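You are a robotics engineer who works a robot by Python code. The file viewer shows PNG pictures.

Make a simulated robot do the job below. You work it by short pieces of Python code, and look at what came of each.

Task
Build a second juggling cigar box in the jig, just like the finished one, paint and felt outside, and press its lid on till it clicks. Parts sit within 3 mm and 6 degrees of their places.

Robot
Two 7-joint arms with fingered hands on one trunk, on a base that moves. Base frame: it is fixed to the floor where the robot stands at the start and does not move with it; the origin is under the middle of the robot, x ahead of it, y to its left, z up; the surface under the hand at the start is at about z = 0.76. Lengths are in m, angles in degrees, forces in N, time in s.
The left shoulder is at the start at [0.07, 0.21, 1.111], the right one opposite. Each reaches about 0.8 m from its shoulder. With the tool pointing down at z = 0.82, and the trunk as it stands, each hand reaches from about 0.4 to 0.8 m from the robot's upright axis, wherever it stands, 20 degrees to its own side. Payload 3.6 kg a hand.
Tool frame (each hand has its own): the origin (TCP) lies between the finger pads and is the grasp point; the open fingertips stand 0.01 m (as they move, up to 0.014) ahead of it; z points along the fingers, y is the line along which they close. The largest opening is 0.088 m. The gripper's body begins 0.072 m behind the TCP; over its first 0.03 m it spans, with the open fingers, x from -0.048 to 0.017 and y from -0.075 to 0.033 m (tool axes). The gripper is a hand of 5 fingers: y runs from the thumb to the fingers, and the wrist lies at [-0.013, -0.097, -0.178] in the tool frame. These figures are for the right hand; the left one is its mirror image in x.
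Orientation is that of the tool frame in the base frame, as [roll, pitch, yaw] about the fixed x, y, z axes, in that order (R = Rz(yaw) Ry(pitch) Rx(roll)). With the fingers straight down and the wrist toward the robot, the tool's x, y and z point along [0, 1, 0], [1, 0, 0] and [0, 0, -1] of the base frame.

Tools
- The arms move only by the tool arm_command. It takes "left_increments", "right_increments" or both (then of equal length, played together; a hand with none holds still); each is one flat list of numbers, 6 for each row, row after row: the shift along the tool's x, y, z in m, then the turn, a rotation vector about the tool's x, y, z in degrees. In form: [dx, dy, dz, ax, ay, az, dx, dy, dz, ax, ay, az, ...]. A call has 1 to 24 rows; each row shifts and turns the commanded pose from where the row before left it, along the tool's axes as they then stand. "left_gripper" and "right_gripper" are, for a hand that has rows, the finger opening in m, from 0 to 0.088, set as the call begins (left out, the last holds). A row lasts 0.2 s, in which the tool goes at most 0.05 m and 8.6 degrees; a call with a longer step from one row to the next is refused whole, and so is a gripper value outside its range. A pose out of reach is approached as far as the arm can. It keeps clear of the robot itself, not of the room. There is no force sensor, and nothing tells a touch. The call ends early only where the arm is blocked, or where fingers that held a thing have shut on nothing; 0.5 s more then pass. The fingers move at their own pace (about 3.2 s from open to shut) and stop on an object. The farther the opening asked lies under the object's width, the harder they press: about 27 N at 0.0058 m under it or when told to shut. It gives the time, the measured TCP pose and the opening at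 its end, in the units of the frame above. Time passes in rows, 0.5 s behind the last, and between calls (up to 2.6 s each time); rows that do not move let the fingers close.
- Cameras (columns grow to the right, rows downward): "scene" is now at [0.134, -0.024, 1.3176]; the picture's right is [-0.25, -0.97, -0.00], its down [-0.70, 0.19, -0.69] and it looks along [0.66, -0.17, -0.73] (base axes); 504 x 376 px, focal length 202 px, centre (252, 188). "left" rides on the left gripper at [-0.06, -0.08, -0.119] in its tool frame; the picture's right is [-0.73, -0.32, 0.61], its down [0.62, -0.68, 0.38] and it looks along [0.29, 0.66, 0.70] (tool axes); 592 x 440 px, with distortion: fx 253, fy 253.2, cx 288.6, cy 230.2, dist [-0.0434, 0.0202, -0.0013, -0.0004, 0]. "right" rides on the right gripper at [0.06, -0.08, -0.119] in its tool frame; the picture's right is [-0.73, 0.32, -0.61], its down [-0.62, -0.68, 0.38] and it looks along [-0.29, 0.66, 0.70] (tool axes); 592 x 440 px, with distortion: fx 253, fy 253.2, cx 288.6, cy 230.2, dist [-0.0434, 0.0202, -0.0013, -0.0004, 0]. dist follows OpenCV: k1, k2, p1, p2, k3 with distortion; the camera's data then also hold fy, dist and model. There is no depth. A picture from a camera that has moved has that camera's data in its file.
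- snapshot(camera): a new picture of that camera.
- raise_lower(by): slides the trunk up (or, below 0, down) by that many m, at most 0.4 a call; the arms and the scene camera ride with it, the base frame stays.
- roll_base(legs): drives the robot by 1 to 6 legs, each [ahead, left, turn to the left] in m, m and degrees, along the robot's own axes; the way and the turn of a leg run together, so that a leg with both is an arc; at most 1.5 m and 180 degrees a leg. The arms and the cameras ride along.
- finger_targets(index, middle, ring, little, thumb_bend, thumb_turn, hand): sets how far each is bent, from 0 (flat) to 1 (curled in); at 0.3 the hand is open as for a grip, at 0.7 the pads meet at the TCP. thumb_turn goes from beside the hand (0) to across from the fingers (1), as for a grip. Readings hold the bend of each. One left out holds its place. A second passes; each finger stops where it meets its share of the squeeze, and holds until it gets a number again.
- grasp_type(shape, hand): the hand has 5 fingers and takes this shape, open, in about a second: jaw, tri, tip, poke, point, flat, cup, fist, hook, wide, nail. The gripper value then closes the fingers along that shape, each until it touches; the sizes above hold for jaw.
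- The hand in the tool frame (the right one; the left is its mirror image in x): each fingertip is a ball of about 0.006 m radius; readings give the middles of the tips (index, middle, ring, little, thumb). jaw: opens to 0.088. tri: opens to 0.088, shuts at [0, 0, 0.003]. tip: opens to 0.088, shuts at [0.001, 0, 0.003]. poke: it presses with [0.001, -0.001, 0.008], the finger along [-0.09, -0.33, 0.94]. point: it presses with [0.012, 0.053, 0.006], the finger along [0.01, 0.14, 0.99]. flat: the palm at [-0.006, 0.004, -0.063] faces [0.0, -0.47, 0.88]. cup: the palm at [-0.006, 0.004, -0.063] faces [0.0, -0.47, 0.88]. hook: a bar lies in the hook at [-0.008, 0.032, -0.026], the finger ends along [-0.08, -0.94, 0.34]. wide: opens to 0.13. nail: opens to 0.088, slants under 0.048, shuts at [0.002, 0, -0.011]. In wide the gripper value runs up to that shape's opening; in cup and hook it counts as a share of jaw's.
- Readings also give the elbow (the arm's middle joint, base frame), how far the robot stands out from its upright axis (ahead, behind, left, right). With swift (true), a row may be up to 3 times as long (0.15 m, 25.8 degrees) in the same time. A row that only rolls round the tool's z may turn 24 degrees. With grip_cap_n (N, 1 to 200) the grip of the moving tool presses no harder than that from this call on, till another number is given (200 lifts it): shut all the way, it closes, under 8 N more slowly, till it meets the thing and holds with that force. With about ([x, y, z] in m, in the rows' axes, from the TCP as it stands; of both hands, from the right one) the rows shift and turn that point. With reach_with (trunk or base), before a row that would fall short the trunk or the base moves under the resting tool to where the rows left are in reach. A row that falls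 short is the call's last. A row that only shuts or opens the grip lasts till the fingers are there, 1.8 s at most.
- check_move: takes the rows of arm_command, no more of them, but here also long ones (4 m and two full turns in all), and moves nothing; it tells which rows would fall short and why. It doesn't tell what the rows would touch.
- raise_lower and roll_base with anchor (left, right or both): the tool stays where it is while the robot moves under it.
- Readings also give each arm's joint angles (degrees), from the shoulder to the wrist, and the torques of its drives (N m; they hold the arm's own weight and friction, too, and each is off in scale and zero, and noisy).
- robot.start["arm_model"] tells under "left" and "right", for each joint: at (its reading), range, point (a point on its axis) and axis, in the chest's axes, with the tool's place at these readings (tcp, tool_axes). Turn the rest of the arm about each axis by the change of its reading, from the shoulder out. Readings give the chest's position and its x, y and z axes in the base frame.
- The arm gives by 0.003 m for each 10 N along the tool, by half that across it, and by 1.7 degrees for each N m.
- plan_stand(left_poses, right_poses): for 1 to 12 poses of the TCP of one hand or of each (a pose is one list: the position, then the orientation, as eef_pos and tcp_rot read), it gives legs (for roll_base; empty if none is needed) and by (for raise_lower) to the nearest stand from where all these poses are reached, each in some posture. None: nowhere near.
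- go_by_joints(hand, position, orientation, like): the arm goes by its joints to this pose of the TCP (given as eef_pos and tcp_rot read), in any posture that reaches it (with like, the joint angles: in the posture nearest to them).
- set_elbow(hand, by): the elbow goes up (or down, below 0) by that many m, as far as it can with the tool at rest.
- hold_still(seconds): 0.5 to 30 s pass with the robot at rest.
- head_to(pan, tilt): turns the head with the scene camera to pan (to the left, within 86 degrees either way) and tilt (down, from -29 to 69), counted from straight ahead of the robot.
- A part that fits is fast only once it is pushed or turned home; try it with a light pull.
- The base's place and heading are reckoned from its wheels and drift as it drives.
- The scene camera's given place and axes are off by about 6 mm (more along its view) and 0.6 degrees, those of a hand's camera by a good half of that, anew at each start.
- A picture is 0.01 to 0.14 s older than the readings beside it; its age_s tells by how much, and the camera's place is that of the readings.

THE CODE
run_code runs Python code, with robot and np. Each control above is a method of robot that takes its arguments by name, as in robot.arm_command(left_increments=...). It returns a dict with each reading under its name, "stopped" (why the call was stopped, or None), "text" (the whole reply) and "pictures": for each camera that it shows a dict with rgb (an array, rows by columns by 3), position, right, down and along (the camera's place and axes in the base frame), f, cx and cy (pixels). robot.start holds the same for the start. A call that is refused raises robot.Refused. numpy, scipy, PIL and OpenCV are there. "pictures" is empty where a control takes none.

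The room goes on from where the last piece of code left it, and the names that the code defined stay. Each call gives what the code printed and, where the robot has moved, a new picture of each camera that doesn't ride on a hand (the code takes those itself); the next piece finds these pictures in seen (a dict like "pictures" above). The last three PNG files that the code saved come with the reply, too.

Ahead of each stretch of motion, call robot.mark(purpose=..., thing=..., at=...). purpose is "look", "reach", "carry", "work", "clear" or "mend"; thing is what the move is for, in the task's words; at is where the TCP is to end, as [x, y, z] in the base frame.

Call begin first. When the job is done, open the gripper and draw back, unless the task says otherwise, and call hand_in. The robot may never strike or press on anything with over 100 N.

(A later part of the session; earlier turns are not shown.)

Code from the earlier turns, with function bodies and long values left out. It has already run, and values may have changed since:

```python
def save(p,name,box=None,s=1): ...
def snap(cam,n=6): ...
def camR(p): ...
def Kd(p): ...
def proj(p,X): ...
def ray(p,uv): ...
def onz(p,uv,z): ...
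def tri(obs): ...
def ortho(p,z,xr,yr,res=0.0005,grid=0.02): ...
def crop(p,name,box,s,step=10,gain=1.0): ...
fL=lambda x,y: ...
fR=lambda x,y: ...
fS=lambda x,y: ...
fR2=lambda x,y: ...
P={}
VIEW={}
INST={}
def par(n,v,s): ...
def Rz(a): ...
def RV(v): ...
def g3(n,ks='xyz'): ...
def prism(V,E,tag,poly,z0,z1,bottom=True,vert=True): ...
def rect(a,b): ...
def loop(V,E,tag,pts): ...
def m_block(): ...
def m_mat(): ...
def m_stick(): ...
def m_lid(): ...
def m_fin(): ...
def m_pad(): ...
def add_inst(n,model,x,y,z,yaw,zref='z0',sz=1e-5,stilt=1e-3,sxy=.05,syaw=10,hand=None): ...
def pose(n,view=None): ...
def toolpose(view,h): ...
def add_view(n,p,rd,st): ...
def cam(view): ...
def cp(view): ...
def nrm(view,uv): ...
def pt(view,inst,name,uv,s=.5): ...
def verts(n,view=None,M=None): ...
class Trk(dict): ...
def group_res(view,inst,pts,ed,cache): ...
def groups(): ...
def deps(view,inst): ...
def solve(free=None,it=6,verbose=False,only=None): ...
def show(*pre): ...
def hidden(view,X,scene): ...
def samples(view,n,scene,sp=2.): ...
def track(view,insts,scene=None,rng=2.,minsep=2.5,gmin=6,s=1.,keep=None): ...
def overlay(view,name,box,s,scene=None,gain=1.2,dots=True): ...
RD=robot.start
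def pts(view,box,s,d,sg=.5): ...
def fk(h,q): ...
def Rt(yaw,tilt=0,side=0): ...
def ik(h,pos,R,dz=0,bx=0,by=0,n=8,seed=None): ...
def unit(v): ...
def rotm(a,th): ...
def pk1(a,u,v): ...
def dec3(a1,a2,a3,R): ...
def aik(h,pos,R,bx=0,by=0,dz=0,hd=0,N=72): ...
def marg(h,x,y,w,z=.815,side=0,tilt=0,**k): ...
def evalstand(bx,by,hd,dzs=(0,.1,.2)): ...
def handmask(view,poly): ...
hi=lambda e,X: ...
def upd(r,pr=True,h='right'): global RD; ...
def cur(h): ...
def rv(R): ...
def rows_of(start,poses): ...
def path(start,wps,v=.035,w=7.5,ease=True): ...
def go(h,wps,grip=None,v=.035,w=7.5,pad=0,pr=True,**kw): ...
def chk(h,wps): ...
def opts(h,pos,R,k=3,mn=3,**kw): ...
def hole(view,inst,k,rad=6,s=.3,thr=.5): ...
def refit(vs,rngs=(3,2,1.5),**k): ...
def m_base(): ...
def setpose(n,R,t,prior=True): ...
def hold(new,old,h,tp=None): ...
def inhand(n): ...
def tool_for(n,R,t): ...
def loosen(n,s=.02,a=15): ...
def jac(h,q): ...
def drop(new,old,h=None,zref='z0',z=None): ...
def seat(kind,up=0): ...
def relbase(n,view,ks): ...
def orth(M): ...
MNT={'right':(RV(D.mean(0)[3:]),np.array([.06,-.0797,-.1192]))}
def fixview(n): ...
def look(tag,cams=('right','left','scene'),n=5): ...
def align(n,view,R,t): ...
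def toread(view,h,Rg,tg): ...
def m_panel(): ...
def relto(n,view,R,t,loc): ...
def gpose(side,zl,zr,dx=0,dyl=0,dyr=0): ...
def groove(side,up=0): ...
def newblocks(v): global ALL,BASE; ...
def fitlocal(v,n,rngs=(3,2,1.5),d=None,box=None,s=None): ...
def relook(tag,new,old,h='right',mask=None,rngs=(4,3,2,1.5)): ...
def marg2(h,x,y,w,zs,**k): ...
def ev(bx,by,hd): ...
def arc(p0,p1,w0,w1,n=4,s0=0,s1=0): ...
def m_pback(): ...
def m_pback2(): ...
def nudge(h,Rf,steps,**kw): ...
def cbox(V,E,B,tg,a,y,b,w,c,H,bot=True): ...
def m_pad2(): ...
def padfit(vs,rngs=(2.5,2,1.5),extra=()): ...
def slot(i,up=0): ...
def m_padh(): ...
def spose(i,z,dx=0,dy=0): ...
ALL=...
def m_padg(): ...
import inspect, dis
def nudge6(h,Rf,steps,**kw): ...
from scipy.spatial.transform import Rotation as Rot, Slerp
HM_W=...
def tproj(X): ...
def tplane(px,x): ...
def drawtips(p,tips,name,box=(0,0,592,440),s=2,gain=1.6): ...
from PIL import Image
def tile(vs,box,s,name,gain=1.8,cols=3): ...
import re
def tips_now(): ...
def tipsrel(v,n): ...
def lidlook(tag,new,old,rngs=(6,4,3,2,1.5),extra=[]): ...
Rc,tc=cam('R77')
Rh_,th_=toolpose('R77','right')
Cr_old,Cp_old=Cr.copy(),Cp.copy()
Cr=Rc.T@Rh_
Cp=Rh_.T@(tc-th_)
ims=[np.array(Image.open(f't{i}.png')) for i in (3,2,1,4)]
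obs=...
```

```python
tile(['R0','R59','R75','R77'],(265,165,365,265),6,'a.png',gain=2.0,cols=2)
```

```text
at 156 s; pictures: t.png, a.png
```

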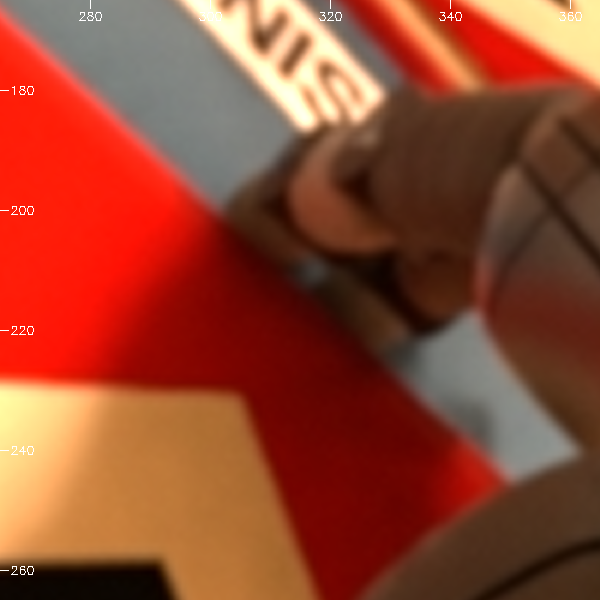

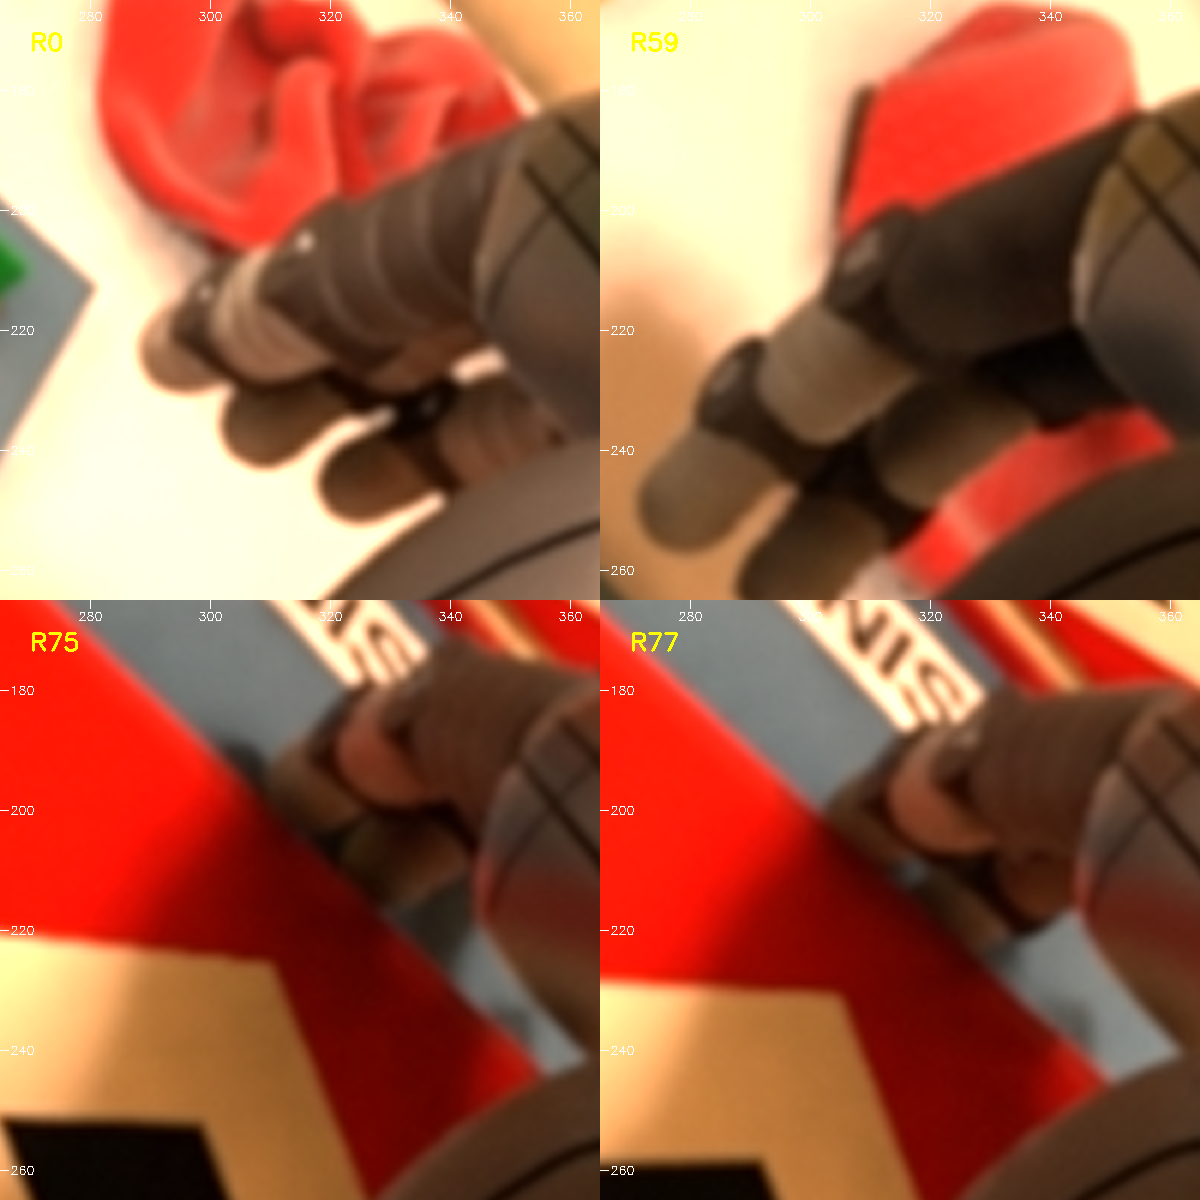

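```python
obs={'wide':((320.5,184),(0.0061, 0.0702, -0.0118)),'R77':((313,191.5),(0.0069, 0.066, -0.0062)),'open':((298,213.5),(0.005, 0.0487, 0.0017)),'30':((286,229),(0.005,0.022,0.003))}
for dx in (0.007,0.008,0.009):
    print('dx',dx)
    for k,(px,T) in obs.items():
        T=np.array(T); J=tplane(px,T[0]+dx); dd=T-J
        print('  ',k,np.round(J*1000,1),round(np.linalg.norm(dd[1:])*1000,1),'splay',round(np.degrees(np.arctan2(dd[1],dd[2])),1))
print(RD['left_joint angles'], robot.start['arm_model']['left']['range'])
for pos in [(0.416,0.112,0.78),(0.416,0.112,0.85),(0.417,-0.09,0.85),(0.417,-0.09,0.82)]:
    print(pos); opts('left',np.array(pos),Rt(0))
```

```text
dx 0.007
   wide [ 13.1  65.  -24.9] 14.1 splay 21.7
   R77 [ 13.9  58.9 -20.6] 16.0 splay 26.2
   open [12.  45.4 -9. ] 11.2 splay 17.0
   30 [12.  34.1 -2. ] 13.1 splay -67.8
dx 0.008
   wide [ 14.1  61.9 -26.9] 17.2 splay 28.6
   R77 [ 14.9  56.  -22.7] 19.3 splay 31.2
   open [ 13.   42.9 -11.4] 14.3 splay 24.1
   30 [13.  31.8 -4.4] 12.3 splay -52.9
dx 0.009
   wide [ 15.1  58.9 -29. ] 20.6 splay 33.4
   R77 [ 15.9  53.  -24.9] 22.8 splay 34.8
   open [ 14.   40.3 -13.7] 17.5 splay 28.7
   30 [14.  29.5 -6.9] 12.4 splay -37.1
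[129.4, -3.9, -102.0, 59.9, 98.2, -80.8, 62.9] [[-66.0, 170.0], [-23.0, 147.0], [-147.0, 147.0], [2.0, 144.0], [-164.0, 164.0], [-81.0, 81.0], [-172.0, 172.0]]
(0.416, 0.112, 0.78)
[-14. -17.  -1. 101. -15. -50.  -3.] 6 [ 0.03  0.12 -0.29]
[-13.  -6. -11. 101. -15. -54.  12.] 17 [ 0.03  0.18 -0.3 ]
[-10.   5. -21. 101. -14. -56.  26.] 25 [ 0.04  0.23 -0.31]
[ -5.  15. -31. 101. -12. -59.  39.] 22 [ 0.07  0.28 -0.3 ]
[  3.  24. -44. 101.  -9. -61.  53.] 20 [ 0.1   0.32 -0.29]
[ 13.  31. -58. 101.  -6. -63.  66.] 18 [ 0.14  0.35 -0.26]
[ 25.  36. -75. 101.  -3. -64.  79.] 17 [ 0.19  0.37 -0.24]
[ 39.  37. -93. 101.   0. -64.  92.] 17 [ 0.23  0.37 -0.2 ]
[  53.   35. -111.  101.    4.  -64.  106.] 17 [ 0.27  0.36 -0.17]
[  64.   29. -127.  101.    7.  -63.  119.] 18 [ 0.31  0.34 -0.14]
[  73.   21. -141.  101.   10.  -61.  132.] 6 [ 0.34  0.31 -0.1 ]
(0.416, 0.112, 0.85)
[-14. -18.  -4. 115. -16. -64.  -4.] 5 [ 0.02  0.12 -0.29]
[-12.  -6. -13. 115. -14. -67.  10.] 14 [ 0.03  0.18 -0.3 ]
[ -9.   6. -21. 115. -12. -70.  23.] 11 [ 0.05  0.23 -0.31]
[ -3.  17. -31. 115.  -8. -72.  37.] 9 [ 0.08  0.29 -0.3 ]
[  5.  27. -42. 115.  -5. -74.  50.] 7 [ 0.11  0.33 -0.28]
[ 16.  35. -57. 115.  -1. -74.  63.] 7 [ 0.15  0.37 -0.25]
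[ 30.  40. -74. 115.   3. -74.  77.] 7 [ 0.2   0.39 -0.21]
[ 46.  42. -93. 115.   7. -73.  90.] 8 [ 0.25  0.39 -0.17]
[  62.   39. -112.  115.   11.  -71.  104.] 10 [ 0.29  0.38 -0.13]
[  75.   33. -128.  115.   14.  -68.  117.] 13 [ 0.32  0.36 -0.09]
[  85.   24. -142.  115.   16.  -65.  131.] 5 [ 0.35  0.32 -0.05]
(0.417, -0.09, 0.85)
[ -1. -18. -38.  90. -37. -71.  38.] 5 [ 0.09  0.1  -0.29]
[  6. -10. -47.  90. -29. -77.  48.] 4 [ 0.12  0.14 -0.29]
[  73.   -4. -124.   90.   33.  -74.  121.] 7 [ 0.35  0.17 -0.1 ]
[  81.  -11. -134.   90.   40.  -67.  130.] 12 [ 0.36  0.13 -0.06]
[  88.  -19. -143.   90.   47.  -60.  139.] 4 [ 0.35  0.1  -0.03]
[   4.  -12.  -44.   90.  148.   75. -135.] 6 [ 0.11  0.13 -0.29]
[  70.   -2. -121.   90. -149.   76.  -62.] 5 [ 0.35  0.17 -0.12]
[  79.   -9. -131.   90. -142.   69.  -53.] 12 [ 0.36  0.14 -0.08]
[  86.  -16. -140.   90. -135.   62.  -44.] 7 [ 0.36  0.11 -0.04]
(0.417, -0.09, 0.82)
[ -1. -17. -37.  85. -38. -65.  41.] 6 [ 0.09  0.1  -0.29]
[  6. -10. -46.  85. -30. -71.  50.] 10 [ 0.12  0.14 -0.29]
[ 14.  -4. -57.  85. -22. -76.  60.] 5 [ 0.15  0.17 -0.29]
[  54.    2. -107.   85.   17.  -78.  104.] 3 [ 0.31  0.2  -0.19]
[  64.   -2. -119.   85.   25.  -74.  114.] 7 [ 0.34  0.18 -0.15]
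[  72.   -7. -129.   85.   33.  -69.  124.] 12 [ 0.35  0.15 -0.11]
[  79.  -14. -139.   85.   40.  -63.  133.] 8 [ 0.35  0.12 -0.08]
[   1.  -15.  -40.   85.  145.   67. -136.] 8 [ 0.1   0.12 -0.29]
[   8.   -8.  -50.   85.  152.   73. -127.] 8 [ 0.13  0.15 -0.29]
[  16.   -2.  -60.   85.  161.   77. -117.] 3 [ 0.17  0.17 -0.29]
[  64.   -2. -119.   85. -155.   74.  -66.] 7 [ 0.34  0.18 -0.15]
[  72.   -7. -129.   85. -147.   69.  -56.] 12 [ 0.35  0.15 -0.11]
[  79.  -14. -139.   85. -140.   63.  -47.] 8 [ 0.35  0.12 -0.08]
at 156 s; pictures: none, as the robot has not moved
```

```python
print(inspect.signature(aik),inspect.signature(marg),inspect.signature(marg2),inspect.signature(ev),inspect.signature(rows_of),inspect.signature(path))
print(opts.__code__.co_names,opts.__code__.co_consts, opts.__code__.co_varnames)
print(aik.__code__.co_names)
print(np.round(Rt(0,10,0),3),np.round(Rt(0,0,10),3))
s=aik('right',np.array([0.428,-0.035,0.783]),Rt(-86)); print(type(s),len(s),s[:2])
```

```text
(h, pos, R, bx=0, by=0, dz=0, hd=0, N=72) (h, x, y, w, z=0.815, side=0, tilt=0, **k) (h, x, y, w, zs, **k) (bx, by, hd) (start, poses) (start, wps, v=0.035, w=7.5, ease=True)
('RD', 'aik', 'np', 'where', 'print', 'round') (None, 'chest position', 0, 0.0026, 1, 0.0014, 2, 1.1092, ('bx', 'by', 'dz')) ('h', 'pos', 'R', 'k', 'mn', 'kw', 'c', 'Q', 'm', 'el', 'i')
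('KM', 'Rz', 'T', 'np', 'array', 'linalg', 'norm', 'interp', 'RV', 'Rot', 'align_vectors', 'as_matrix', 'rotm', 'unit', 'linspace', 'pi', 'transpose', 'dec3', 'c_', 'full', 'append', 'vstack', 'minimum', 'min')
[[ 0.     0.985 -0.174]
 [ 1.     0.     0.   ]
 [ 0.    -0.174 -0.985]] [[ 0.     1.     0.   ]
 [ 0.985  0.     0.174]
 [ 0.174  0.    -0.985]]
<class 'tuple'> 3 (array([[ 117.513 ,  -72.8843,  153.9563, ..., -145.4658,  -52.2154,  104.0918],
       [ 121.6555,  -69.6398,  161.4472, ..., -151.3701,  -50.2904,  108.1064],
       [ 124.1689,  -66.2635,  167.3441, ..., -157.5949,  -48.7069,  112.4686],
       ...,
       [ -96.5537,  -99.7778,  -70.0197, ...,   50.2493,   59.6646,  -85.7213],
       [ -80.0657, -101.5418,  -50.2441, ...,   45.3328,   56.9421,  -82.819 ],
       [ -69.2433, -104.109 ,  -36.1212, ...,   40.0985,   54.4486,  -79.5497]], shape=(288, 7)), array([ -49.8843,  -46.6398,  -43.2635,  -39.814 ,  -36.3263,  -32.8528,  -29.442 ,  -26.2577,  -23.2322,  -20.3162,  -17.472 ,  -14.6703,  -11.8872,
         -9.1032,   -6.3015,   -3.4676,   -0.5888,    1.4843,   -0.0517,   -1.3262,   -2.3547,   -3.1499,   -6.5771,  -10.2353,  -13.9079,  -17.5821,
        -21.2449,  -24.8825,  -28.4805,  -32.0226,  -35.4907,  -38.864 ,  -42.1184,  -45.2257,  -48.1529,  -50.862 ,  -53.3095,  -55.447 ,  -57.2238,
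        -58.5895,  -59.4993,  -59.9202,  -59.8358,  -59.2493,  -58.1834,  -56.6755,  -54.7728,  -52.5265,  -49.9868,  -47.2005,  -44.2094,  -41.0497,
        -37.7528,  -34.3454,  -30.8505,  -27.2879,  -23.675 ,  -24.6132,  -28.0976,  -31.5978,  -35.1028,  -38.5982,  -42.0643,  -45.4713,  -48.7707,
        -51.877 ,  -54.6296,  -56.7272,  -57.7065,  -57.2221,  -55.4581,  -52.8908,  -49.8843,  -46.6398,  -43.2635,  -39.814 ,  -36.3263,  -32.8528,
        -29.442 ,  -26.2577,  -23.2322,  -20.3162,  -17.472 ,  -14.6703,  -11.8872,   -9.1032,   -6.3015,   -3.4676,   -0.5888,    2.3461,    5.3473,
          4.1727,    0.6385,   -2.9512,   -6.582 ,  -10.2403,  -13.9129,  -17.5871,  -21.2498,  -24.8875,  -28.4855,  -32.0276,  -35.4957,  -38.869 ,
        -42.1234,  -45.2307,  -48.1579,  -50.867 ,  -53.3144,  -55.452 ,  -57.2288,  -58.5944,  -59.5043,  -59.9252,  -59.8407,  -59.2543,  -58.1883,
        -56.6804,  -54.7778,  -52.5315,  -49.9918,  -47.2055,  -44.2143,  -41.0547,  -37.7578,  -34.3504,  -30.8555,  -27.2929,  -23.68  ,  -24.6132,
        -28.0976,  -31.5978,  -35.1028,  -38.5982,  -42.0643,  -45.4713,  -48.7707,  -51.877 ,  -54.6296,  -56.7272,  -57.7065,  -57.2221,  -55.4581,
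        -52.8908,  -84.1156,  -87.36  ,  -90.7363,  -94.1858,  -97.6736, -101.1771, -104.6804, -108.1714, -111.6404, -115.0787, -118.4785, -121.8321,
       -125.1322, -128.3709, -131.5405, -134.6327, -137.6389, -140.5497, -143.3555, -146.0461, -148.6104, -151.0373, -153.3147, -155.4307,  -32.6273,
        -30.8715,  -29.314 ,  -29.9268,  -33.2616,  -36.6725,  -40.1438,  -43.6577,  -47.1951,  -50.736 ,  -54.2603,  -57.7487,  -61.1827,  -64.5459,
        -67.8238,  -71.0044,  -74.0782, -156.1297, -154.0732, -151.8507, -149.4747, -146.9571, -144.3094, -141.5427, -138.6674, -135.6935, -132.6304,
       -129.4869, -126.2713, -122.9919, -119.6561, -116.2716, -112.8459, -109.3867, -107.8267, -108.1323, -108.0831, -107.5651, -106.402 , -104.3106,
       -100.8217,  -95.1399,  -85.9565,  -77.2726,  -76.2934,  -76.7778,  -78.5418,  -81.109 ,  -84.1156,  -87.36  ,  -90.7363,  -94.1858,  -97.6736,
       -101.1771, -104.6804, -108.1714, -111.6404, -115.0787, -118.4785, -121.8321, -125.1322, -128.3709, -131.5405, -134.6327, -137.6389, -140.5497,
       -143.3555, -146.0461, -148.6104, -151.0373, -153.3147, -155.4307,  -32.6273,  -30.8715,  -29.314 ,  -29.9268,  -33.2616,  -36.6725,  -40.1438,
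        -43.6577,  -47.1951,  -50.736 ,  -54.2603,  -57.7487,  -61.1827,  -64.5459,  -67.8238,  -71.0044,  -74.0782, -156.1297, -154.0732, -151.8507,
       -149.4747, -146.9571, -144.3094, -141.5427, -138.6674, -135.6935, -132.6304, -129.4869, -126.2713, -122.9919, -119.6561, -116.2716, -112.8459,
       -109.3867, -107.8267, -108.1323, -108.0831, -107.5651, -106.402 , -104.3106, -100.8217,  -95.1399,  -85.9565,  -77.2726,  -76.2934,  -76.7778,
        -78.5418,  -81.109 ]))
at 156 s; pictures: none, as the robot has not moved
```

```python
def mg(h,pos,R,up=0):
    c=RD['chest position']
    Q,m,el=aik(h,np.array(pos),R,bx=c[0]-0.0026,by=c[1]-0.0014,dz=c[2]-1.1092+up,N=180)
    ok=(Q[:,5]<0)&(Q[:,0]>20)&(Q[:,2]<-50)
    if not ok.any(): return -99,None
    i=np.where(ok)[0][np.argmax(m[ok])]; return round(m[i]),np.round(Q[i])
LP=[((0.422,0.0155,0.784),4),((0.422,0.0155,0.843),4),((0.42,-0.09,0.843),1.5),((0.417,-0.185,0.843),-1),((0.417,-0.185,0.826),-1)]
tipR=np.array([-0.002,0.0495,0.0025]); tipL=np.array([-0.003,0,0.002])
for psi in (-90,-75,-60):
  for tilt in (15,25,35):
    out=[]
    for p,w in LP:
        R=Rt(w+psi,tilt,0); c=np.array(p)+Rz(w)@np.array([0,-0.0938,-0.0025])
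        out.append(mg('right',c-R@tipR,R)[0])
    print('R',psi,tilt,out)
for side in (-10,-15,-20):
    out=[]
    for p,w in LP:
        R=Rt(w+3,0,side); c=np.array(p)+Rz(w)@np.array([0,0.094,-0.0025])
        out.append(mg('left',c-R@tipL,R))
    print('L',side,[o[0] for o in out],out[0][1],out[3][1])
for psi in (90,75,60,45):
  for tilt in (15,25,35,45):
    out=[]
    for p,w in LP:
        R=Rt(w+psi,tilt,0); c=np.array(p)+Rz(w)@np.array([0,0.0938,-0.0025])
        out.append(mg('left',c-R@(tipR*[-1,1,1]),R)[0])
    print('L',psi,tilt,out)
```

```text
R -90 15 [2, -1, 1, 6, 6]
R -90 25 [6, 2, 6, 13, 13]
R -90 35 [12, 7, 14, 22, 22]
R -75 15 [8, 5, 6, 12, 12]
R -75 25 [13, 11, 14, 18, 19]
R -75 35 [21, 18, 23, 24, 26]
R -60 15 [13, 11, 11, 12, 13]
R -60 25 [19, 18, 18, 19, 21]
R -60 35 [25, 23, 23, 25, 26]
L -10 [23, 18, 14, 16, 16] [ 22.  39. -71. 103.  -4. -58.  89.] [  77.   -3. -131.   94.   28.  -65.  137.]
L -15 [29, 22, 17, 17, 18] [ 22.  41. -72. 103.  -4. -52.  93.] [  75.    1. -130.   95.   21.  -63.  139.]
L -20 [36, 28, 20, 20, 21] [ 20.  43. -71. 102.  -5. -45.  96.] [  71.    6. -126.   96.   14.  -61.  140.]
L 90 15 [-2, -6, -2, -2, -2]
L 90 25 [2, -2, -3, 0, 2]
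L 90 35 [7, 3, 0, 2, 3]
L 90 45 [14, 10, 5, 5, 6]
L 75 15 [3, 1, 2, 0, 0]
L 75 25 [9, 5, 4, 9, 8]
L 75 35 [16, 13, 9, 11, 13]
L 75 45 [25, 21, 16, 16, 17]
L 60 15 [9, 7, 8, 3, 3]
L 60 25 [16, 14, 13, 10, 10]
L 60 35 [25, 22, 20, 17, 17]
L 60 45 [30, 27, 27, 24, 23]
L 45 15 [13, 12, 13, 6, 6]
L 45 25 [19, 18, 18, 12, 12]
L 45 35 [24, 23, 23, 18, 18]
L 45 45 [29, 27, 26, 23, 22]
at 156 s; pictures: none, as the robot has not moved
```

```python
robot.mark(purpose='mend',thing='lid',at=[0.418,0.016,0.786])
upd(robot.grasp_type(shape='wide',hand='right'))
robot.mark(purpose='reach',thing='lid',at=[0.416,0.115,0.783])
upd(robot.grasp_type(shape='tip',hand='left'),h='left')
print(RD['right_fingertips'],RD['right_bend']); print(RD['left_fingertips'],RD['left_bend'])
look('78',('right','left','scene'))
handmask('R78',HM_W)
Rl,tl=pose('lid3')
add_inst('lid4',INST['lid']['model'],tl[0],tl[1],0.0131,4.0,sz=0.001,stilt=0.001)
VIEW['R78']['scene']=[n for n in ALL if n!='lid']+['lid4']
fitlocal('R78','lid4',(8,6,4,3,2,1.5))
show('lid4'); tipsrel('R78','lid4')
overlay('R78','a.png',(0,0,592,440),2,gain=1.5)
print([np.round(tplane((331,182),x)*1000,1) for x in (0.015,0.016,0.017,0.018)])
```

```text
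t 156.7 stopped None right [0.4187, 0.0157, 0.7862] [-176.6, 0.2, 92.8] w 0.1017 
  q [61.4, 11.0, -119.4, 90.4, 19.6, -67.0, 110.7] tau [16.31, -1.36, 3.48, 1.18, -0.76, -0.13, 0.02] chest [0.0027, -0.0003, 1.2903]
t 157.7 stopped None left [0.5613, -0.0954, 1.3589] [-179.9, -0.1, 90.1] w 0.0878 
  q [129.4, -4.0, -102.0, 59.9, 98.2, -80.8, 62.9] tau [12.97, 3.8, 4.3, -2.58, -0.25, 0.21, 0.05] chest [0.0027, -0.0003, 1.2904]
[[0.0053, 0.0701, -0.0125], [-0.0088, 0.071, -0.012], [-0.0222, 0.072, -0.0147], [-0.0396, 0.0653, -0.0318], [0.0002, -0.0707, -0.0135]] [0.13, 0.15, 0.11, 0.0, 0.0, 1.0]
[[-0.001, 0.0488, 0.0023], [0.0071, -0.0026, -0.038], [0.0209, -0.006, -0.0432], [0.0312, -0.0075, -0.0464], [0.0, -0.0501, 0.001]] [0.3, 0.92, 0.92, 0.92, 0.3, 0.97]
lid4 x=422.39(0.10) y=15.38(0.08) z=13.06(0.13) w=3.93(0.08) a=0.00(0.00) b=0.00(0.00)
lid [0.4229 0.0155 0.7843] [-0.05 -0.14  4.04]
[[(66.7), (4.3), (10.7)], [(67.3), (-9.8), (10.1)], [(68.1), (-23.3), (12.8)], [(62.1), (-40.5), (30.2)], [(-73.9), (2.2), (19.9)]]
[array([ 15. ,  50.6, -40.6]), array([ 16. ,  47.8, -42.4]), array([ 17. ,  44.9, -44.2]), array([ 18. ,  42. , -45.9])]
at 158 s; pictures: scene, a.png
```

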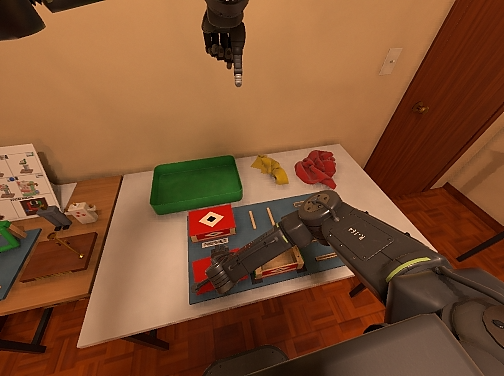

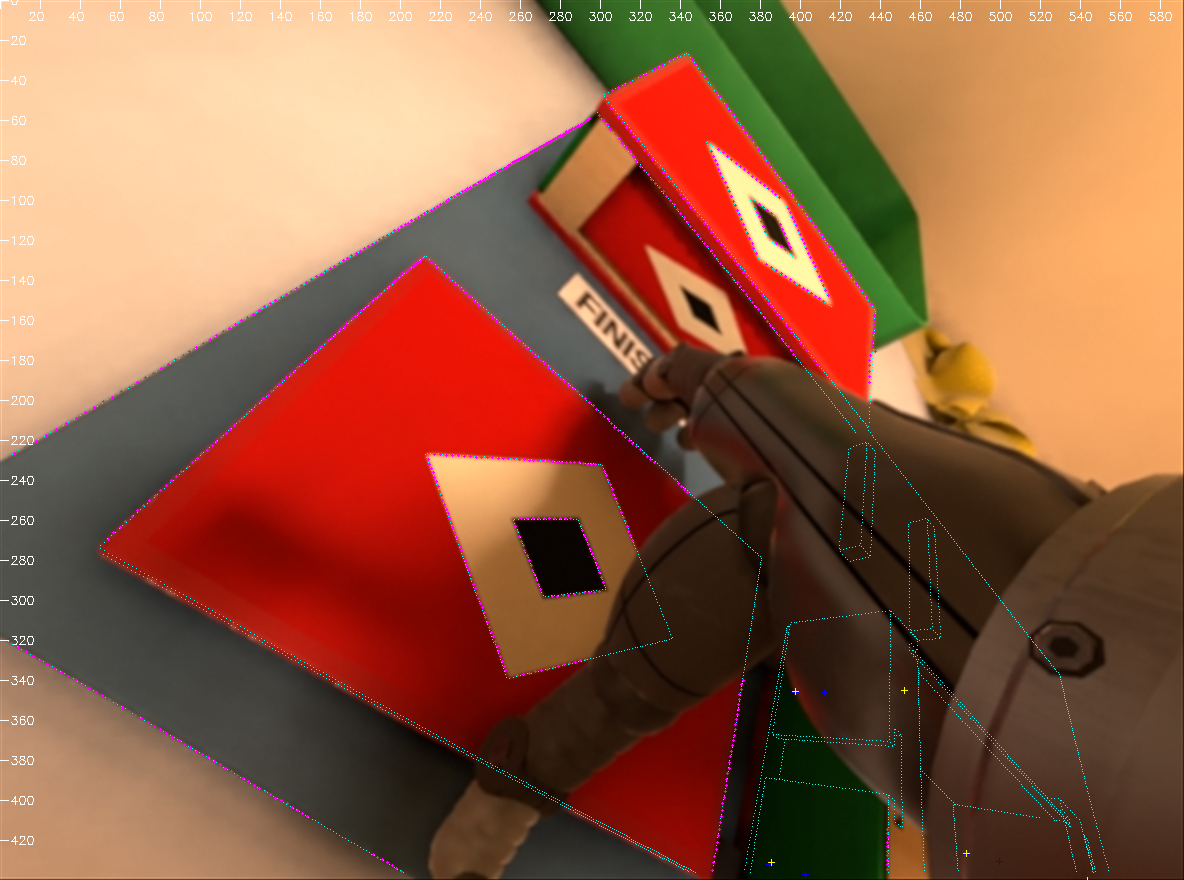

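```python
RL,tL=toread('R78','right',*pose('lid4')); wL=4.0; tL=np.array([0.4226,0.0155,0.7840])
tipR=np.array([-0.002,0.0705,-0.0122]); tipL=np.array([-0.0005,0,0.003])
HALF=0.0878
def poseR(p,w,gap,up=0,tilt=35):
    R=Rt(w-90,tilt,0); c=np.array(p)+Rz(w)@np.array([0,-HALF-0.006-gap,-0.003+up]); return R,c-R@tipR
def poseL(p,w,gap,up=0):
    R=Rt(w,0,-16); c=np.array(p)+Rz(w)@np.array([0,HALF+0.0065+gap,-0.003+up]); return R,c-R@tipL
def ease(n): 
    s=np.arange(1,n+1)/n; return 0.35*s+0.65*(3*s*s-2*s**3)
N=20
R0,t0=cur('right'); R1,t1=poseR(tL,wL,0.002,0.016); c0=t0+R0@tipR; c1=t1+R1@tipR
sl=Slerp([0,1],Rot.from_matrix(np.array([R0,R1])))
PR=[]
for s in ease(17):
    R=sl(min(s,1)).as_matrix(); c=c0+(c1-c0)*s+np.array([0.012,0,0.015])*np.sin(np.pi*s); PR.append((R,c-R@tipR))
PR+=[PR[-1]]*(N-17)
R0l,t0l=cur('left'); R1l,t1l=poseL(tL,wL,0.008,0.022)
sl=Slerp([0,1],Rot.from_matrix(np.array([R0l,R1l])))
PL=[]
for s in ease(N):
    s=min(s,1); t=t0l+(t1l-t0l)*s+np.array([0.03,0.09,0])*np.sin(np.pi*s); PL.append((sl(s).as_matrix()@Rot.from_euler('x',20*np.sin(np.pi*s),degrees=True).as_matrix(),t))
rr=rows_of((R0,t0),PR); rl=rows_of((R0l,t0l),PL)
print(np.abs(np.array(rr).reshape(-1,6)).max(0), np.linalg.norm(np.array(rl).reshape(-1,6)[:,:3],axis=1).max())
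print([mg('right',t,R)[0] for R,t in PR]); print([mg('left',t,R)[0] for R,t in PL])
ft=np.array(RD['right_fingertips'])
for R,t in PR[::2]: print(np.round((t+ft@R.T)[[0,2,3,4]],3).tolist())
c=robot.check_move(right_increments=rr,left_increments=rl); print(c['text'])
```

```text
[0.0011 0.0042 0.0052 1.9612 2.293  6.6026] 0.04190399088165583
[17, 17, 17, 16, 17, 17, 18, 18, 18, 18, 17, 15, 13, 12, 11, 10, 9, 9, 9, 9]
[15, 18, 19, 20, 21, 21, 22, 23, 24, 26, 27, 29, 30, 31, 31, 31, 32, 31, 31, 31]
[[0.489, 0.022, 0.797], [0.491, -0.006, 0.798], [0.486, -0.023, 0.816], [0.348, 0.016, 0.807]]
[[0.488, 0.013, 0.801], [0.486, -0.014, 0.802], [0.479, -0.032, 0.819], [0.348, 0.025, 0.817]]
[[0.485, 0.001, 0.807], [0.479, -0.026, 0.806], [0.47, -0.043, 0.823], [0.352, 0.037, 0.832]]
[[0.481, -0.014, 0.811], [0.469, -0.039, 0.81], [0.457, -0.054, 0.826], [0.36, 0.049, 0.848]]
[[0.474, -0.03, 0.812], [0.456, -0.051, 0.81], [0.442, -0.065, 0.827], [0.374, 0.056, 0.861]]
[[0.464, -0.046, 0.81], [0.442, -0.063, 0.808], [0.426, -0.074, 0.825], [0.389, 0.056, 0.871]]
[[0.453, -0.061, 0.805], [0.428, -0.072, 0.805], [0.411, -0.081, 0.822], [0.404, 0.051, 0.876]]
[[0.443, -0.072, 0.801], [0.416, -0.08, 0.801], [0.399, -0.086, 0.818], [0.416, 0.042, 0.879]]
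[[0.437, -0.079, 0.797], [0.409, -0.084, 0.798], [0.392, -0.09, 0.816], [0.423, 0.035, 0.879]]
[[0.437, -0.079, 0.797], [0.409, -0.084, 0.798], [0.392, -0.09, 0.816], [0.423, 0.035, 0.879]]
every row is in reach
left fingertips at the last pose, as now bent (base frame): [[0.464, 0.12, 0.805], [0.41, 0.136, 0.841], [0.406, 0.15, 0.842], [0.404, 0.161, 0.843], [0.365, 0.115, 0.805]]
right fingertips at the last pose, as now bent (base frame): [[0.435, -0.078, 0.795], [0.422, -0.08, 0.795], [0.408, -0.084, 0.797], [0.392, -0.089, 0.815], [0.423, 0.036, 0.877]]
at 158 s; pictures: scene
```

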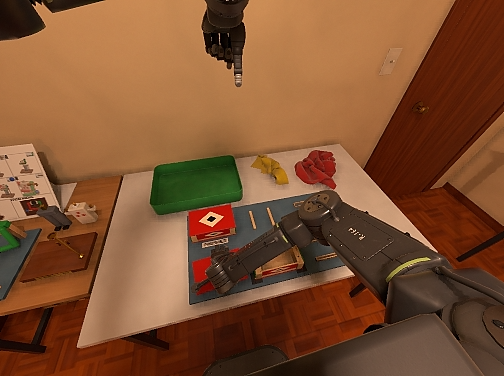

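```python
robot.mark(purpose='reach',thing='lid',at=[float(x) for x in poseR(tL,wL,0)[1]])
upd(robot.finger_targets(little=0.25,hand='right'))
def both(rr,rl,**kw):
    r=robot.arm_command(right_increments=[float(x) for x in rr],left_increments=[float(x) for x in rl],**kw)
    upd(r,h='right'); upd(r,h='left'); return r
both(rr,rl,left_gripper=0.062)
def tipsw(h):
    R,t=cur(h); return t+np.array(RD[h+'_fingertips'])@R.T
def tipsl(p,w):
    for h in ('right','left'): print(h,np.round((tipsw(h)-np.array(p))@Rz(w)*1000,1).tolist())
tipsl(tL,wL); print(RD['right_fingertips'],RD['left_fingertips'])
look('79',('right','left','scene'))
for v in ('R79','L79'): VIEW[v]['scene']=[n for n in ALL if n!='lid']+['lid4']
overlay('R79','a.png',(0,0,592,440),2,gain=1.5)
overlay('L79','b.png',(0,0,592,440),2,gain=1.3)
```

```text
t 159.2 stopped None right [0.4187, 0.0157, 0.7866] [-176.8, 0.1, 92.8] w 0.1265 
  q [61.4, 11.1, -119.4, 90.5, 19.5, -67.1, 110.8] tau [16.77, -1.06, 3.65, 1.34, -0.69, -0.1, 0.0] chest [0.0028, -0.0003, 1.2904]
t 164.2 stopped None right [0.4247, -0.0143, 0.8258] [-145.0, 0.1, 4.0] w 0.1266 
  q [61.1, 21.3, -101.4, 90.2, 60.6, -71.7, 163.1] tau [17.93, 0.43, 3.79, 1.39, -0.16, -0.1, -0.01] chest [0.0032, 0.0003, 1.2908]
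t 164.2 stopped None left [0.4148, 0.1174, 0.806] [-179.9, 16.2, 94.0] w 0.0619 
  q [59.1, 42.9, -117.9, 107.8, -4.0, -51.5, 125.4] tau [9.48, 2.65, 4.17, 2.79, -0.27, -0.14, 0.06] chest [0.0032, 0.0003, 1.2908]
right [[5.3, -94.5, 11.8], [-8.8, -94.9, 10.9], [-22.2, -97.3, 12.6], [-36.9, -79.9, 27.6], [0.3, 20.3, 93.4]]
left [[35.8, 101.4, 19.6], [-3.5, 119.8, 59.0], [-5.9, 134.9, 60.1], [-8.0, 145.8, 62.7], [-38.0, 101.2, 19.7]]
[[0.0053, 0.0701, -0.0125], [-0.0088, 0.071, -0.012], [-0.0222, 0.072, -0.0147], [-0.0369, 0.0492, -0.017], [0.0002, -0.0707, -0.0135]] [[-0.0001, 0.0365, 0.0025], [0.0066, -0.0029, -0.0404], [0.0208, -0.0053, -0.0457], [0.0305, -0.0074, -0.0512], [-0.0003, -0.0373, 0.0025]]
Traceback (most recent call last):
  File "code130", line 12, in <module>
    look('79',('right','left','scene'))
    ~~~~^^^^^^^^^^^^^^^^^^^^^^^^^^^^^^^
  File "code35", line 15, in look
    _look(tag,cams,n)
    ~~~~~^^^^^^^^^^^^
  File "code10", line 40, in look
    for c in cams: add_view(c[0].upper()+tag,snap(c,n if c!='scene' else 2),RD,st)
                   ~~~~~~~~^^^^^^^^^^^^^^^^^^^^^^^^^^^^^^^^^^^^^^^^^^^^^^^^^^^^^^^
TypeError: list indices must be integers or slices, not str
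at 164 s; pictures: scene
```

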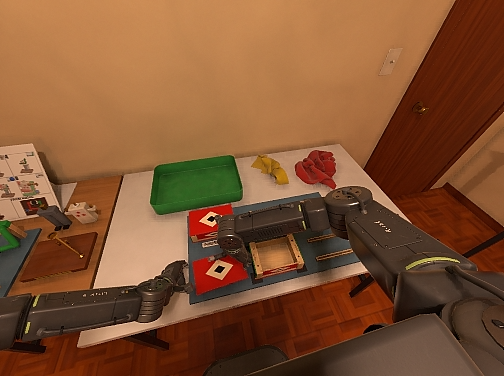

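```python
import gc, types
def gl(code):
    s={i.argval for i in dis.get_instructions(code) if i.opname in('LOAD_GLOBAL','STORE_GLOBAL')}
    for k in code.co_consts:
        if isinstance(k,types.CodeType): s|=gl(k)
    return s
used={}
for k_,v_ in list(globals().items()):
    if isinstance(v_,types.FunctionType) and v_.__code__.co_filename.startswith('code'):
        for n_ in gl(v_.__code__):
            if n_ in globals() and not isinstance(globals()[n_],(types.FunctionType,types.ModuleType)): used.setdefault(n_,[]).append(k_)
for n_,u_ in used.items(): print(n_,type(globals()[n_]).__name__,u_)
cands=[o for o in gc.get_objects() if isinstance(o,dict) and 'lid4.x' in o]
print([(len(o),o is P,o['lid4.x']) for o in cands])
dis.dis(par)
```

```text
robot Robot ['snap', 'go', 'chk', 'nudge', 'nudge6', 'tips_now', 'both']
P dict ['m_base', 'm_panel', 'hi', 'setpose', 'seat', 'loosen', 'groove', 'gpose', 'newblocks', 'm_pback', '_mb', 'm_pad2', 'slot', 'spose']
AM dict ['fk', 'ik']
RD0 ndarray ['Rt']
Rot type ['ik', 'rotm', 'aik', 'cur', 'rv', 'tipsrel']
KM dict ['aik']
JOBS dict ['evalstand', 'ev']
VIEW dict ['handmask', 'look', 'refit', 'fixview', 'relook', 'fitlocal', 'newblocks', 'padfit', 'tile', 'lidlook']
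RD dict ['upd', 'cur', 'opts', '_look', 'tipsrel', 'mg', 'tipsw']
LOG list ['upd']
PTS list ['hole']
PR list ['setpose', 'loosen']
INST dict ['setpose', 'hold', 'inhand', 'drop', 'align', 'tipsrel']
BASE str ['seat', 'relbase', 'fitlocal']
MNT dict ['fixview']
STN dict ['_look']
BL list ['groove', 'newblocks', 'slot']
HM_0 list ['relook']
ALL list ['relook', 'newblocks', 'lidlook']
EDG dict ['fitlocal', 'newblocks']
Cr ndarray ['tproj', 'tplane']
Dd ndarray ['tproj', 'tplane']
K ndarray ['tproj', 'tplane']
Cp ndarray ['tproj', 'tplane', 'drawtips']
HM_L list ['lidlook']
HALF float ['poseR', 'poseL']
tipR ndarray ['poseR']
tipL ndarray ['poseL']
[]
  3           RESUME                   0

  4           LOAD_GLOBAL              1 (float + NULL)
              LOAD_FAST                1 (v)
              CALL                     1
              LOAD_GLOBAL              2 (P)
              LOAD_FAST                0 (n)
              STORE_SUBSCR
              LOAD_GLOBAL              1 (float + NULL)
              LOAD_FAST                1 (v)
              CALL                     1
              LOAD_FAST                2 (s)
              BUILD_TUPLE              2
              LOAD_GLOBAL              4 (PR)
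              LOAD_FAST                0 (n)
              STORE_SUBSCR
              RETURN_CONST             0 (None)
at 164 s; pictures: none, as the robot has not moved
```

```python
PR={k_:(float(v_),0.1 if k_.split('.')[-1] in ('w','a','b','c') and '.' in k_ else 0.0003) for k_,v_ in P.items()}
used={}
for k_,v_ in list(globals().items()):
    if isinstance(v_,types.FunctionType) and v_.__globals__ is globals():
        for n_ in gl(v_.__code__):
            if n_ in globals() and not isinstance(globals()[n_],(types.FunctionType,types.ModuleType)): used.setdefault(n_,[]).append(k_)
print({n_:type(globals()[n_]).__name__ for n_ in used})
look('79',('right','left','scene'))
for v in ('R79','L79'): VIEW[v]['scene']=[n for n in ALL if n!='lid']+['lid4']
overlay('R79','a.png',(0,0,592,440),2,gain=1.5)
overlay('L79','b.png',(0,0,592,440),2,gain=1.3)
print({k_:PR[k_] for k_ in PR if '79' in k_}); print({k_:round(P[k_],4) for k_ in P if k_[0]=='c' or k_.startswith('m')}); print(MNT)
```

```text
{'robot': 'Robot', 'P': 'dict', 'PR': 'dict', 'INST': 'dict', 'VIEW': 'dict', 'SP': 'list', 'Rot': 'type', 'PTS': 'list', 'EDG': 'dict', 'SD': 'dict', 'CS': 'list', 'cKDTree': 'type', 'AM': 'dict', 'RD0': 'ndarray', 'KM': 'dict', 'JOBS': 'dict', 'RD': 'dict', 'LOG': 'list', 'BASE': 'str', 'MNT': 'dict', 'STN': 'dict', 'BL': 'list', 'HM_0': 'list', 'ALL': 'list', 'Cr': 'ndarray', 'Dd': 'ndarray', 'K': 'ndarray', 'Cp': 'ndarray', 'HM_L': 'list', 'HALF': 'float', 'tipR': 'ndarray', 'tipL': 'ndarray'}
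Traceback (most recent call last):
  File "code132", line 11, in <module>
    overlay('L79','b.png',(0,0,592,440),2,gain=1.3)
    ~~~~~~~^^^^^^^^^^^^^^^^^^^^^^^^^^^^^^^^^^^^^^^^
KeyError: 'sl79.a'
at 164 s; pictures: a.png
```

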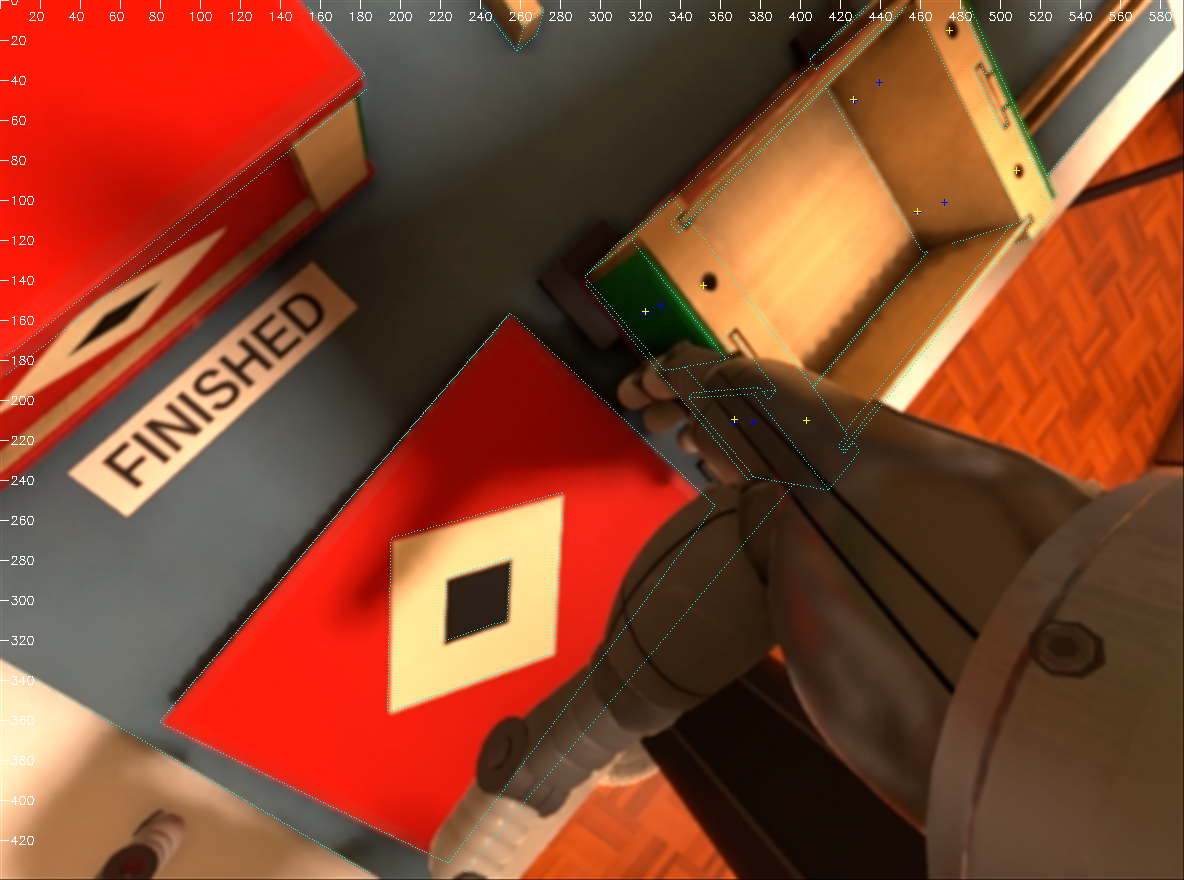

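```python
look('80',('right','left','scene'))
for v in ('R80','L80'): VIEW[v]['scene']=[n for n in ALL if n!='lid']+['lid4']
handmask('R80',HM_W)
loosen('lid4',0.003,3); PR['lid4.a']=(0,0.001); PR['lid4.b']=(0,0.001); PR['lid4.z']=(0.0131,0.0003)
fitlocal('R80','lid4',(4,3,2,1.5))
show('lid4'); tipsrel('R80','lid4')
print({k_:np.round(PR[k_],4).tolist() for k_ in PR if '80' in k_}); print(MNT)
overlay('R80','a.png',(0,0,592,440),2,gain=1.5)
overlay('L80','b.png',(0,0,592,440),2,gain=1.3)
```

```text
lid4 x=421.12(0.10) y=15.57(0.10) z=13.03(0.16) w=3.73(0.12) a=0.00(0.00) b=0.00(0.00)
lid [0.4208 0.0163 0.7828] [-0.22 -0.05  3.79]
[[(7.4), (-95.4), (12.6)], [(-6.7), (-95.9), (11.7)], [(-20.1), (-98.3), (13.4)], [(-34.8), (-81.1), (28.4)], [(2.1), (19.1), (94.6)]]
{}
{'right': (array([[-0.7265, -0.6232, -0.2894],
       [ 0.3226, -0.6813,  0.6571],
       [-0.6067,  0.384 ,  0.696 ]]), array([ 0.06  , -0.0797, -0.1192])), 'left': (array([[-0.7265,  0.6232,  0.2894],
       [-0.3226, -0.6813,  0.6571],
       [ 0.6067,  0.384 ,  0.696 ]]), array([-0.06  , -0.0797, -0.1192]))}
Traceback (most recent call last):
  File "code133", line 9, in <module>
    overlay('L80','b.png',(0,0,592,440),2,gain=1.3)
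    ~~~~~~~^^^^^^^^^^^^^^^^^^^^^^^^^^^^^^^^^^^^^^^^
KeyError: 'sl79.a'
at 164 s; pictures: a.png
```

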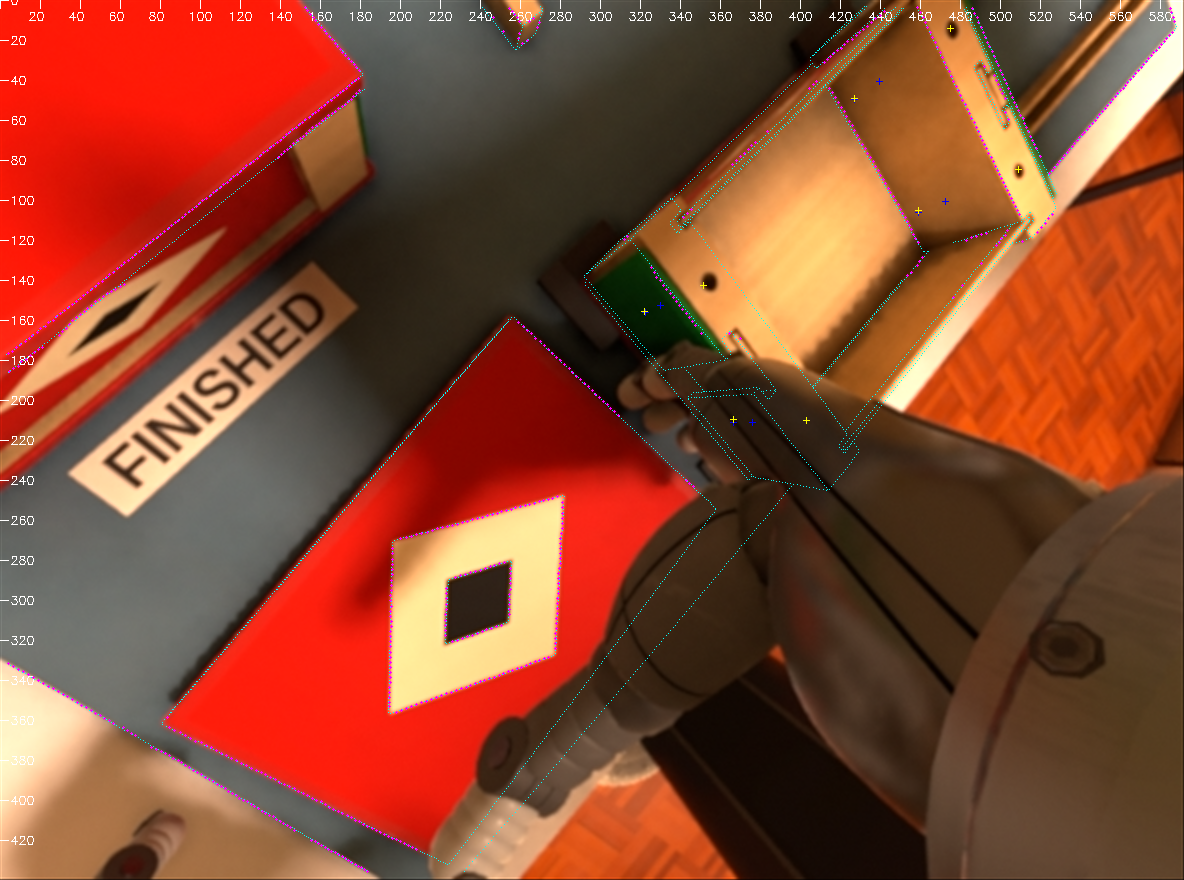

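```python
for a_ in 'xyzabc':
    par('sl79.'+a_,0,PR['sr79.'+a_][1])
    if 'ss79.'+a_ not in P: par('ss79.'+a_,0,PR['sr79.'+a_][1])
print({k_:np.round(PR[k_],4).tolist() for k_ in PR if '79' in k_})
for a_ in 'xyz': PR['sr79.'+a_]=(0,0.0008); PR['sl79.'+a_]=(0,0.0008)
for a_ in 'abc': PR['sr79.'+a_]=(0,0.15); PR['sl79.'+a_]=(0,0.15)
print([k_ for k_ in P if not re.match(r'^s[lrs]\d',k_) and '.' in k_ and k_.split('.')[0] not in INST][:60])
show('AsR71','BsR71','AsR72','BsR72','base2','Pn','Pf','Fr')
print({n:{k_:v_ for k_,v_ in INST[n].items() if k_!='model'} for n in ('AsR72','Pn','Fr','base2','lid4')})
overlay('L80','b.png',(0,0,592,440),2,gain=1.3)
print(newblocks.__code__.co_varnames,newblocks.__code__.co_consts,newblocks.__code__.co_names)
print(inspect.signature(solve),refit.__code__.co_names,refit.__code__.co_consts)
```

```text
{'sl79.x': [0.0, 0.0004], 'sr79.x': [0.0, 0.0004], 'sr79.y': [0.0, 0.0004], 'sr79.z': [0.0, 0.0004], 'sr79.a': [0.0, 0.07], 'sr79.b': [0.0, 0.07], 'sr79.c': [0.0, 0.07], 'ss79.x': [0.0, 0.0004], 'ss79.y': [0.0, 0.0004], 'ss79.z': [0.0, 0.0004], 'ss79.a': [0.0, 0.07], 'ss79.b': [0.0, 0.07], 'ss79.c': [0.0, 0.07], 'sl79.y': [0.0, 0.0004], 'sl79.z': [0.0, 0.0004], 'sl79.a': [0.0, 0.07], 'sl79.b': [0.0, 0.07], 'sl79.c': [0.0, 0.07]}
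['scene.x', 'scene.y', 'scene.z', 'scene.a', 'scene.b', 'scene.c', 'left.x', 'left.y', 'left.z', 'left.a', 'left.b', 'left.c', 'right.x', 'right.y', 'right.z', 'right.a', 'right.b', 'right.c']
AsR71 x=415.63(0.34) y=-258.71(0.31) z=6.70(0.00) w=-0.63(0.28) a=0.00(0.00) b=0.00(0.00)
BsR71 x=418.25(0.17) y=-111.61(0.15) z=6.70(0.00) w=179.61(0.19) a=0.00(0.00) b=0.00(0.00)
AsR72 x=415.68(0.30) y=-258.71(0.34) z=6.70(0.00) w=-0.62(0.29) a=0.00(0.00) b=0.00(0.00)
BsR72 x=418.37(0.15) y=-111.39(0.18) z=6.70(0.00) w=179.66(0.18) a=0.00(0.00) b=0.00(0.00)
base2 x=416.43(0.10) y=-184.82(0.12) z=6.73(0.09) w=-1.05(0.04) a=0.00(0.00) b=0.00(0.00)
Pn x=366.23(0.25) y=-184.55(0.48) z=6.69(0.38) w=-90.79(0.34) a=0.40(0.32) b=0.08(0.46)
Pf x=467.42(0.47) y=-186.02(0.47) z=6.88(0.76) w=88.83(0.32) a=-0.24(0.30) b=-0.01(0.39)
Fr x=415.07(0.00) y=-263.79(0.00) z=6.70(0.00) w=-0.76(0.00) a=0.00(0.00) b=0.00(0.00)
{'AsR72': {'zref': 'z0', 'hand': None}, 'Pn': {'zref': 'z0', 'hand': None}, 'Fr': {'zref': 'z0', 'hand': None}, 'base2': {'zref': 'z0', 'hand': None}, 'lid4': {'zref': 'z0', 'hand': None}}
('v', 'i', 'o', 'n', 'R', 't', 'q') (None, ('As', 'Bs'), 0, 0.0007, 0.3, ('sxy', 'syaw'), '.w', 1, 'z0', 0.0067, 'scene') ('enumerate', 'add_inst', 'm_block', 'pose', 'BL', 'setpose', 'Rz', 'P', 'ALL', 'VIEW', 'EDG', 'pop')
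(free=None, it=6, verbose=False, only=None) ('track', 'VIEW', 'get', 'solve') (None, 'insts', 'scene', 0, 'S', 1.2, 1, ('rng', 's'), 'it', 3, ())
at 164 s; pictures: b.png
```

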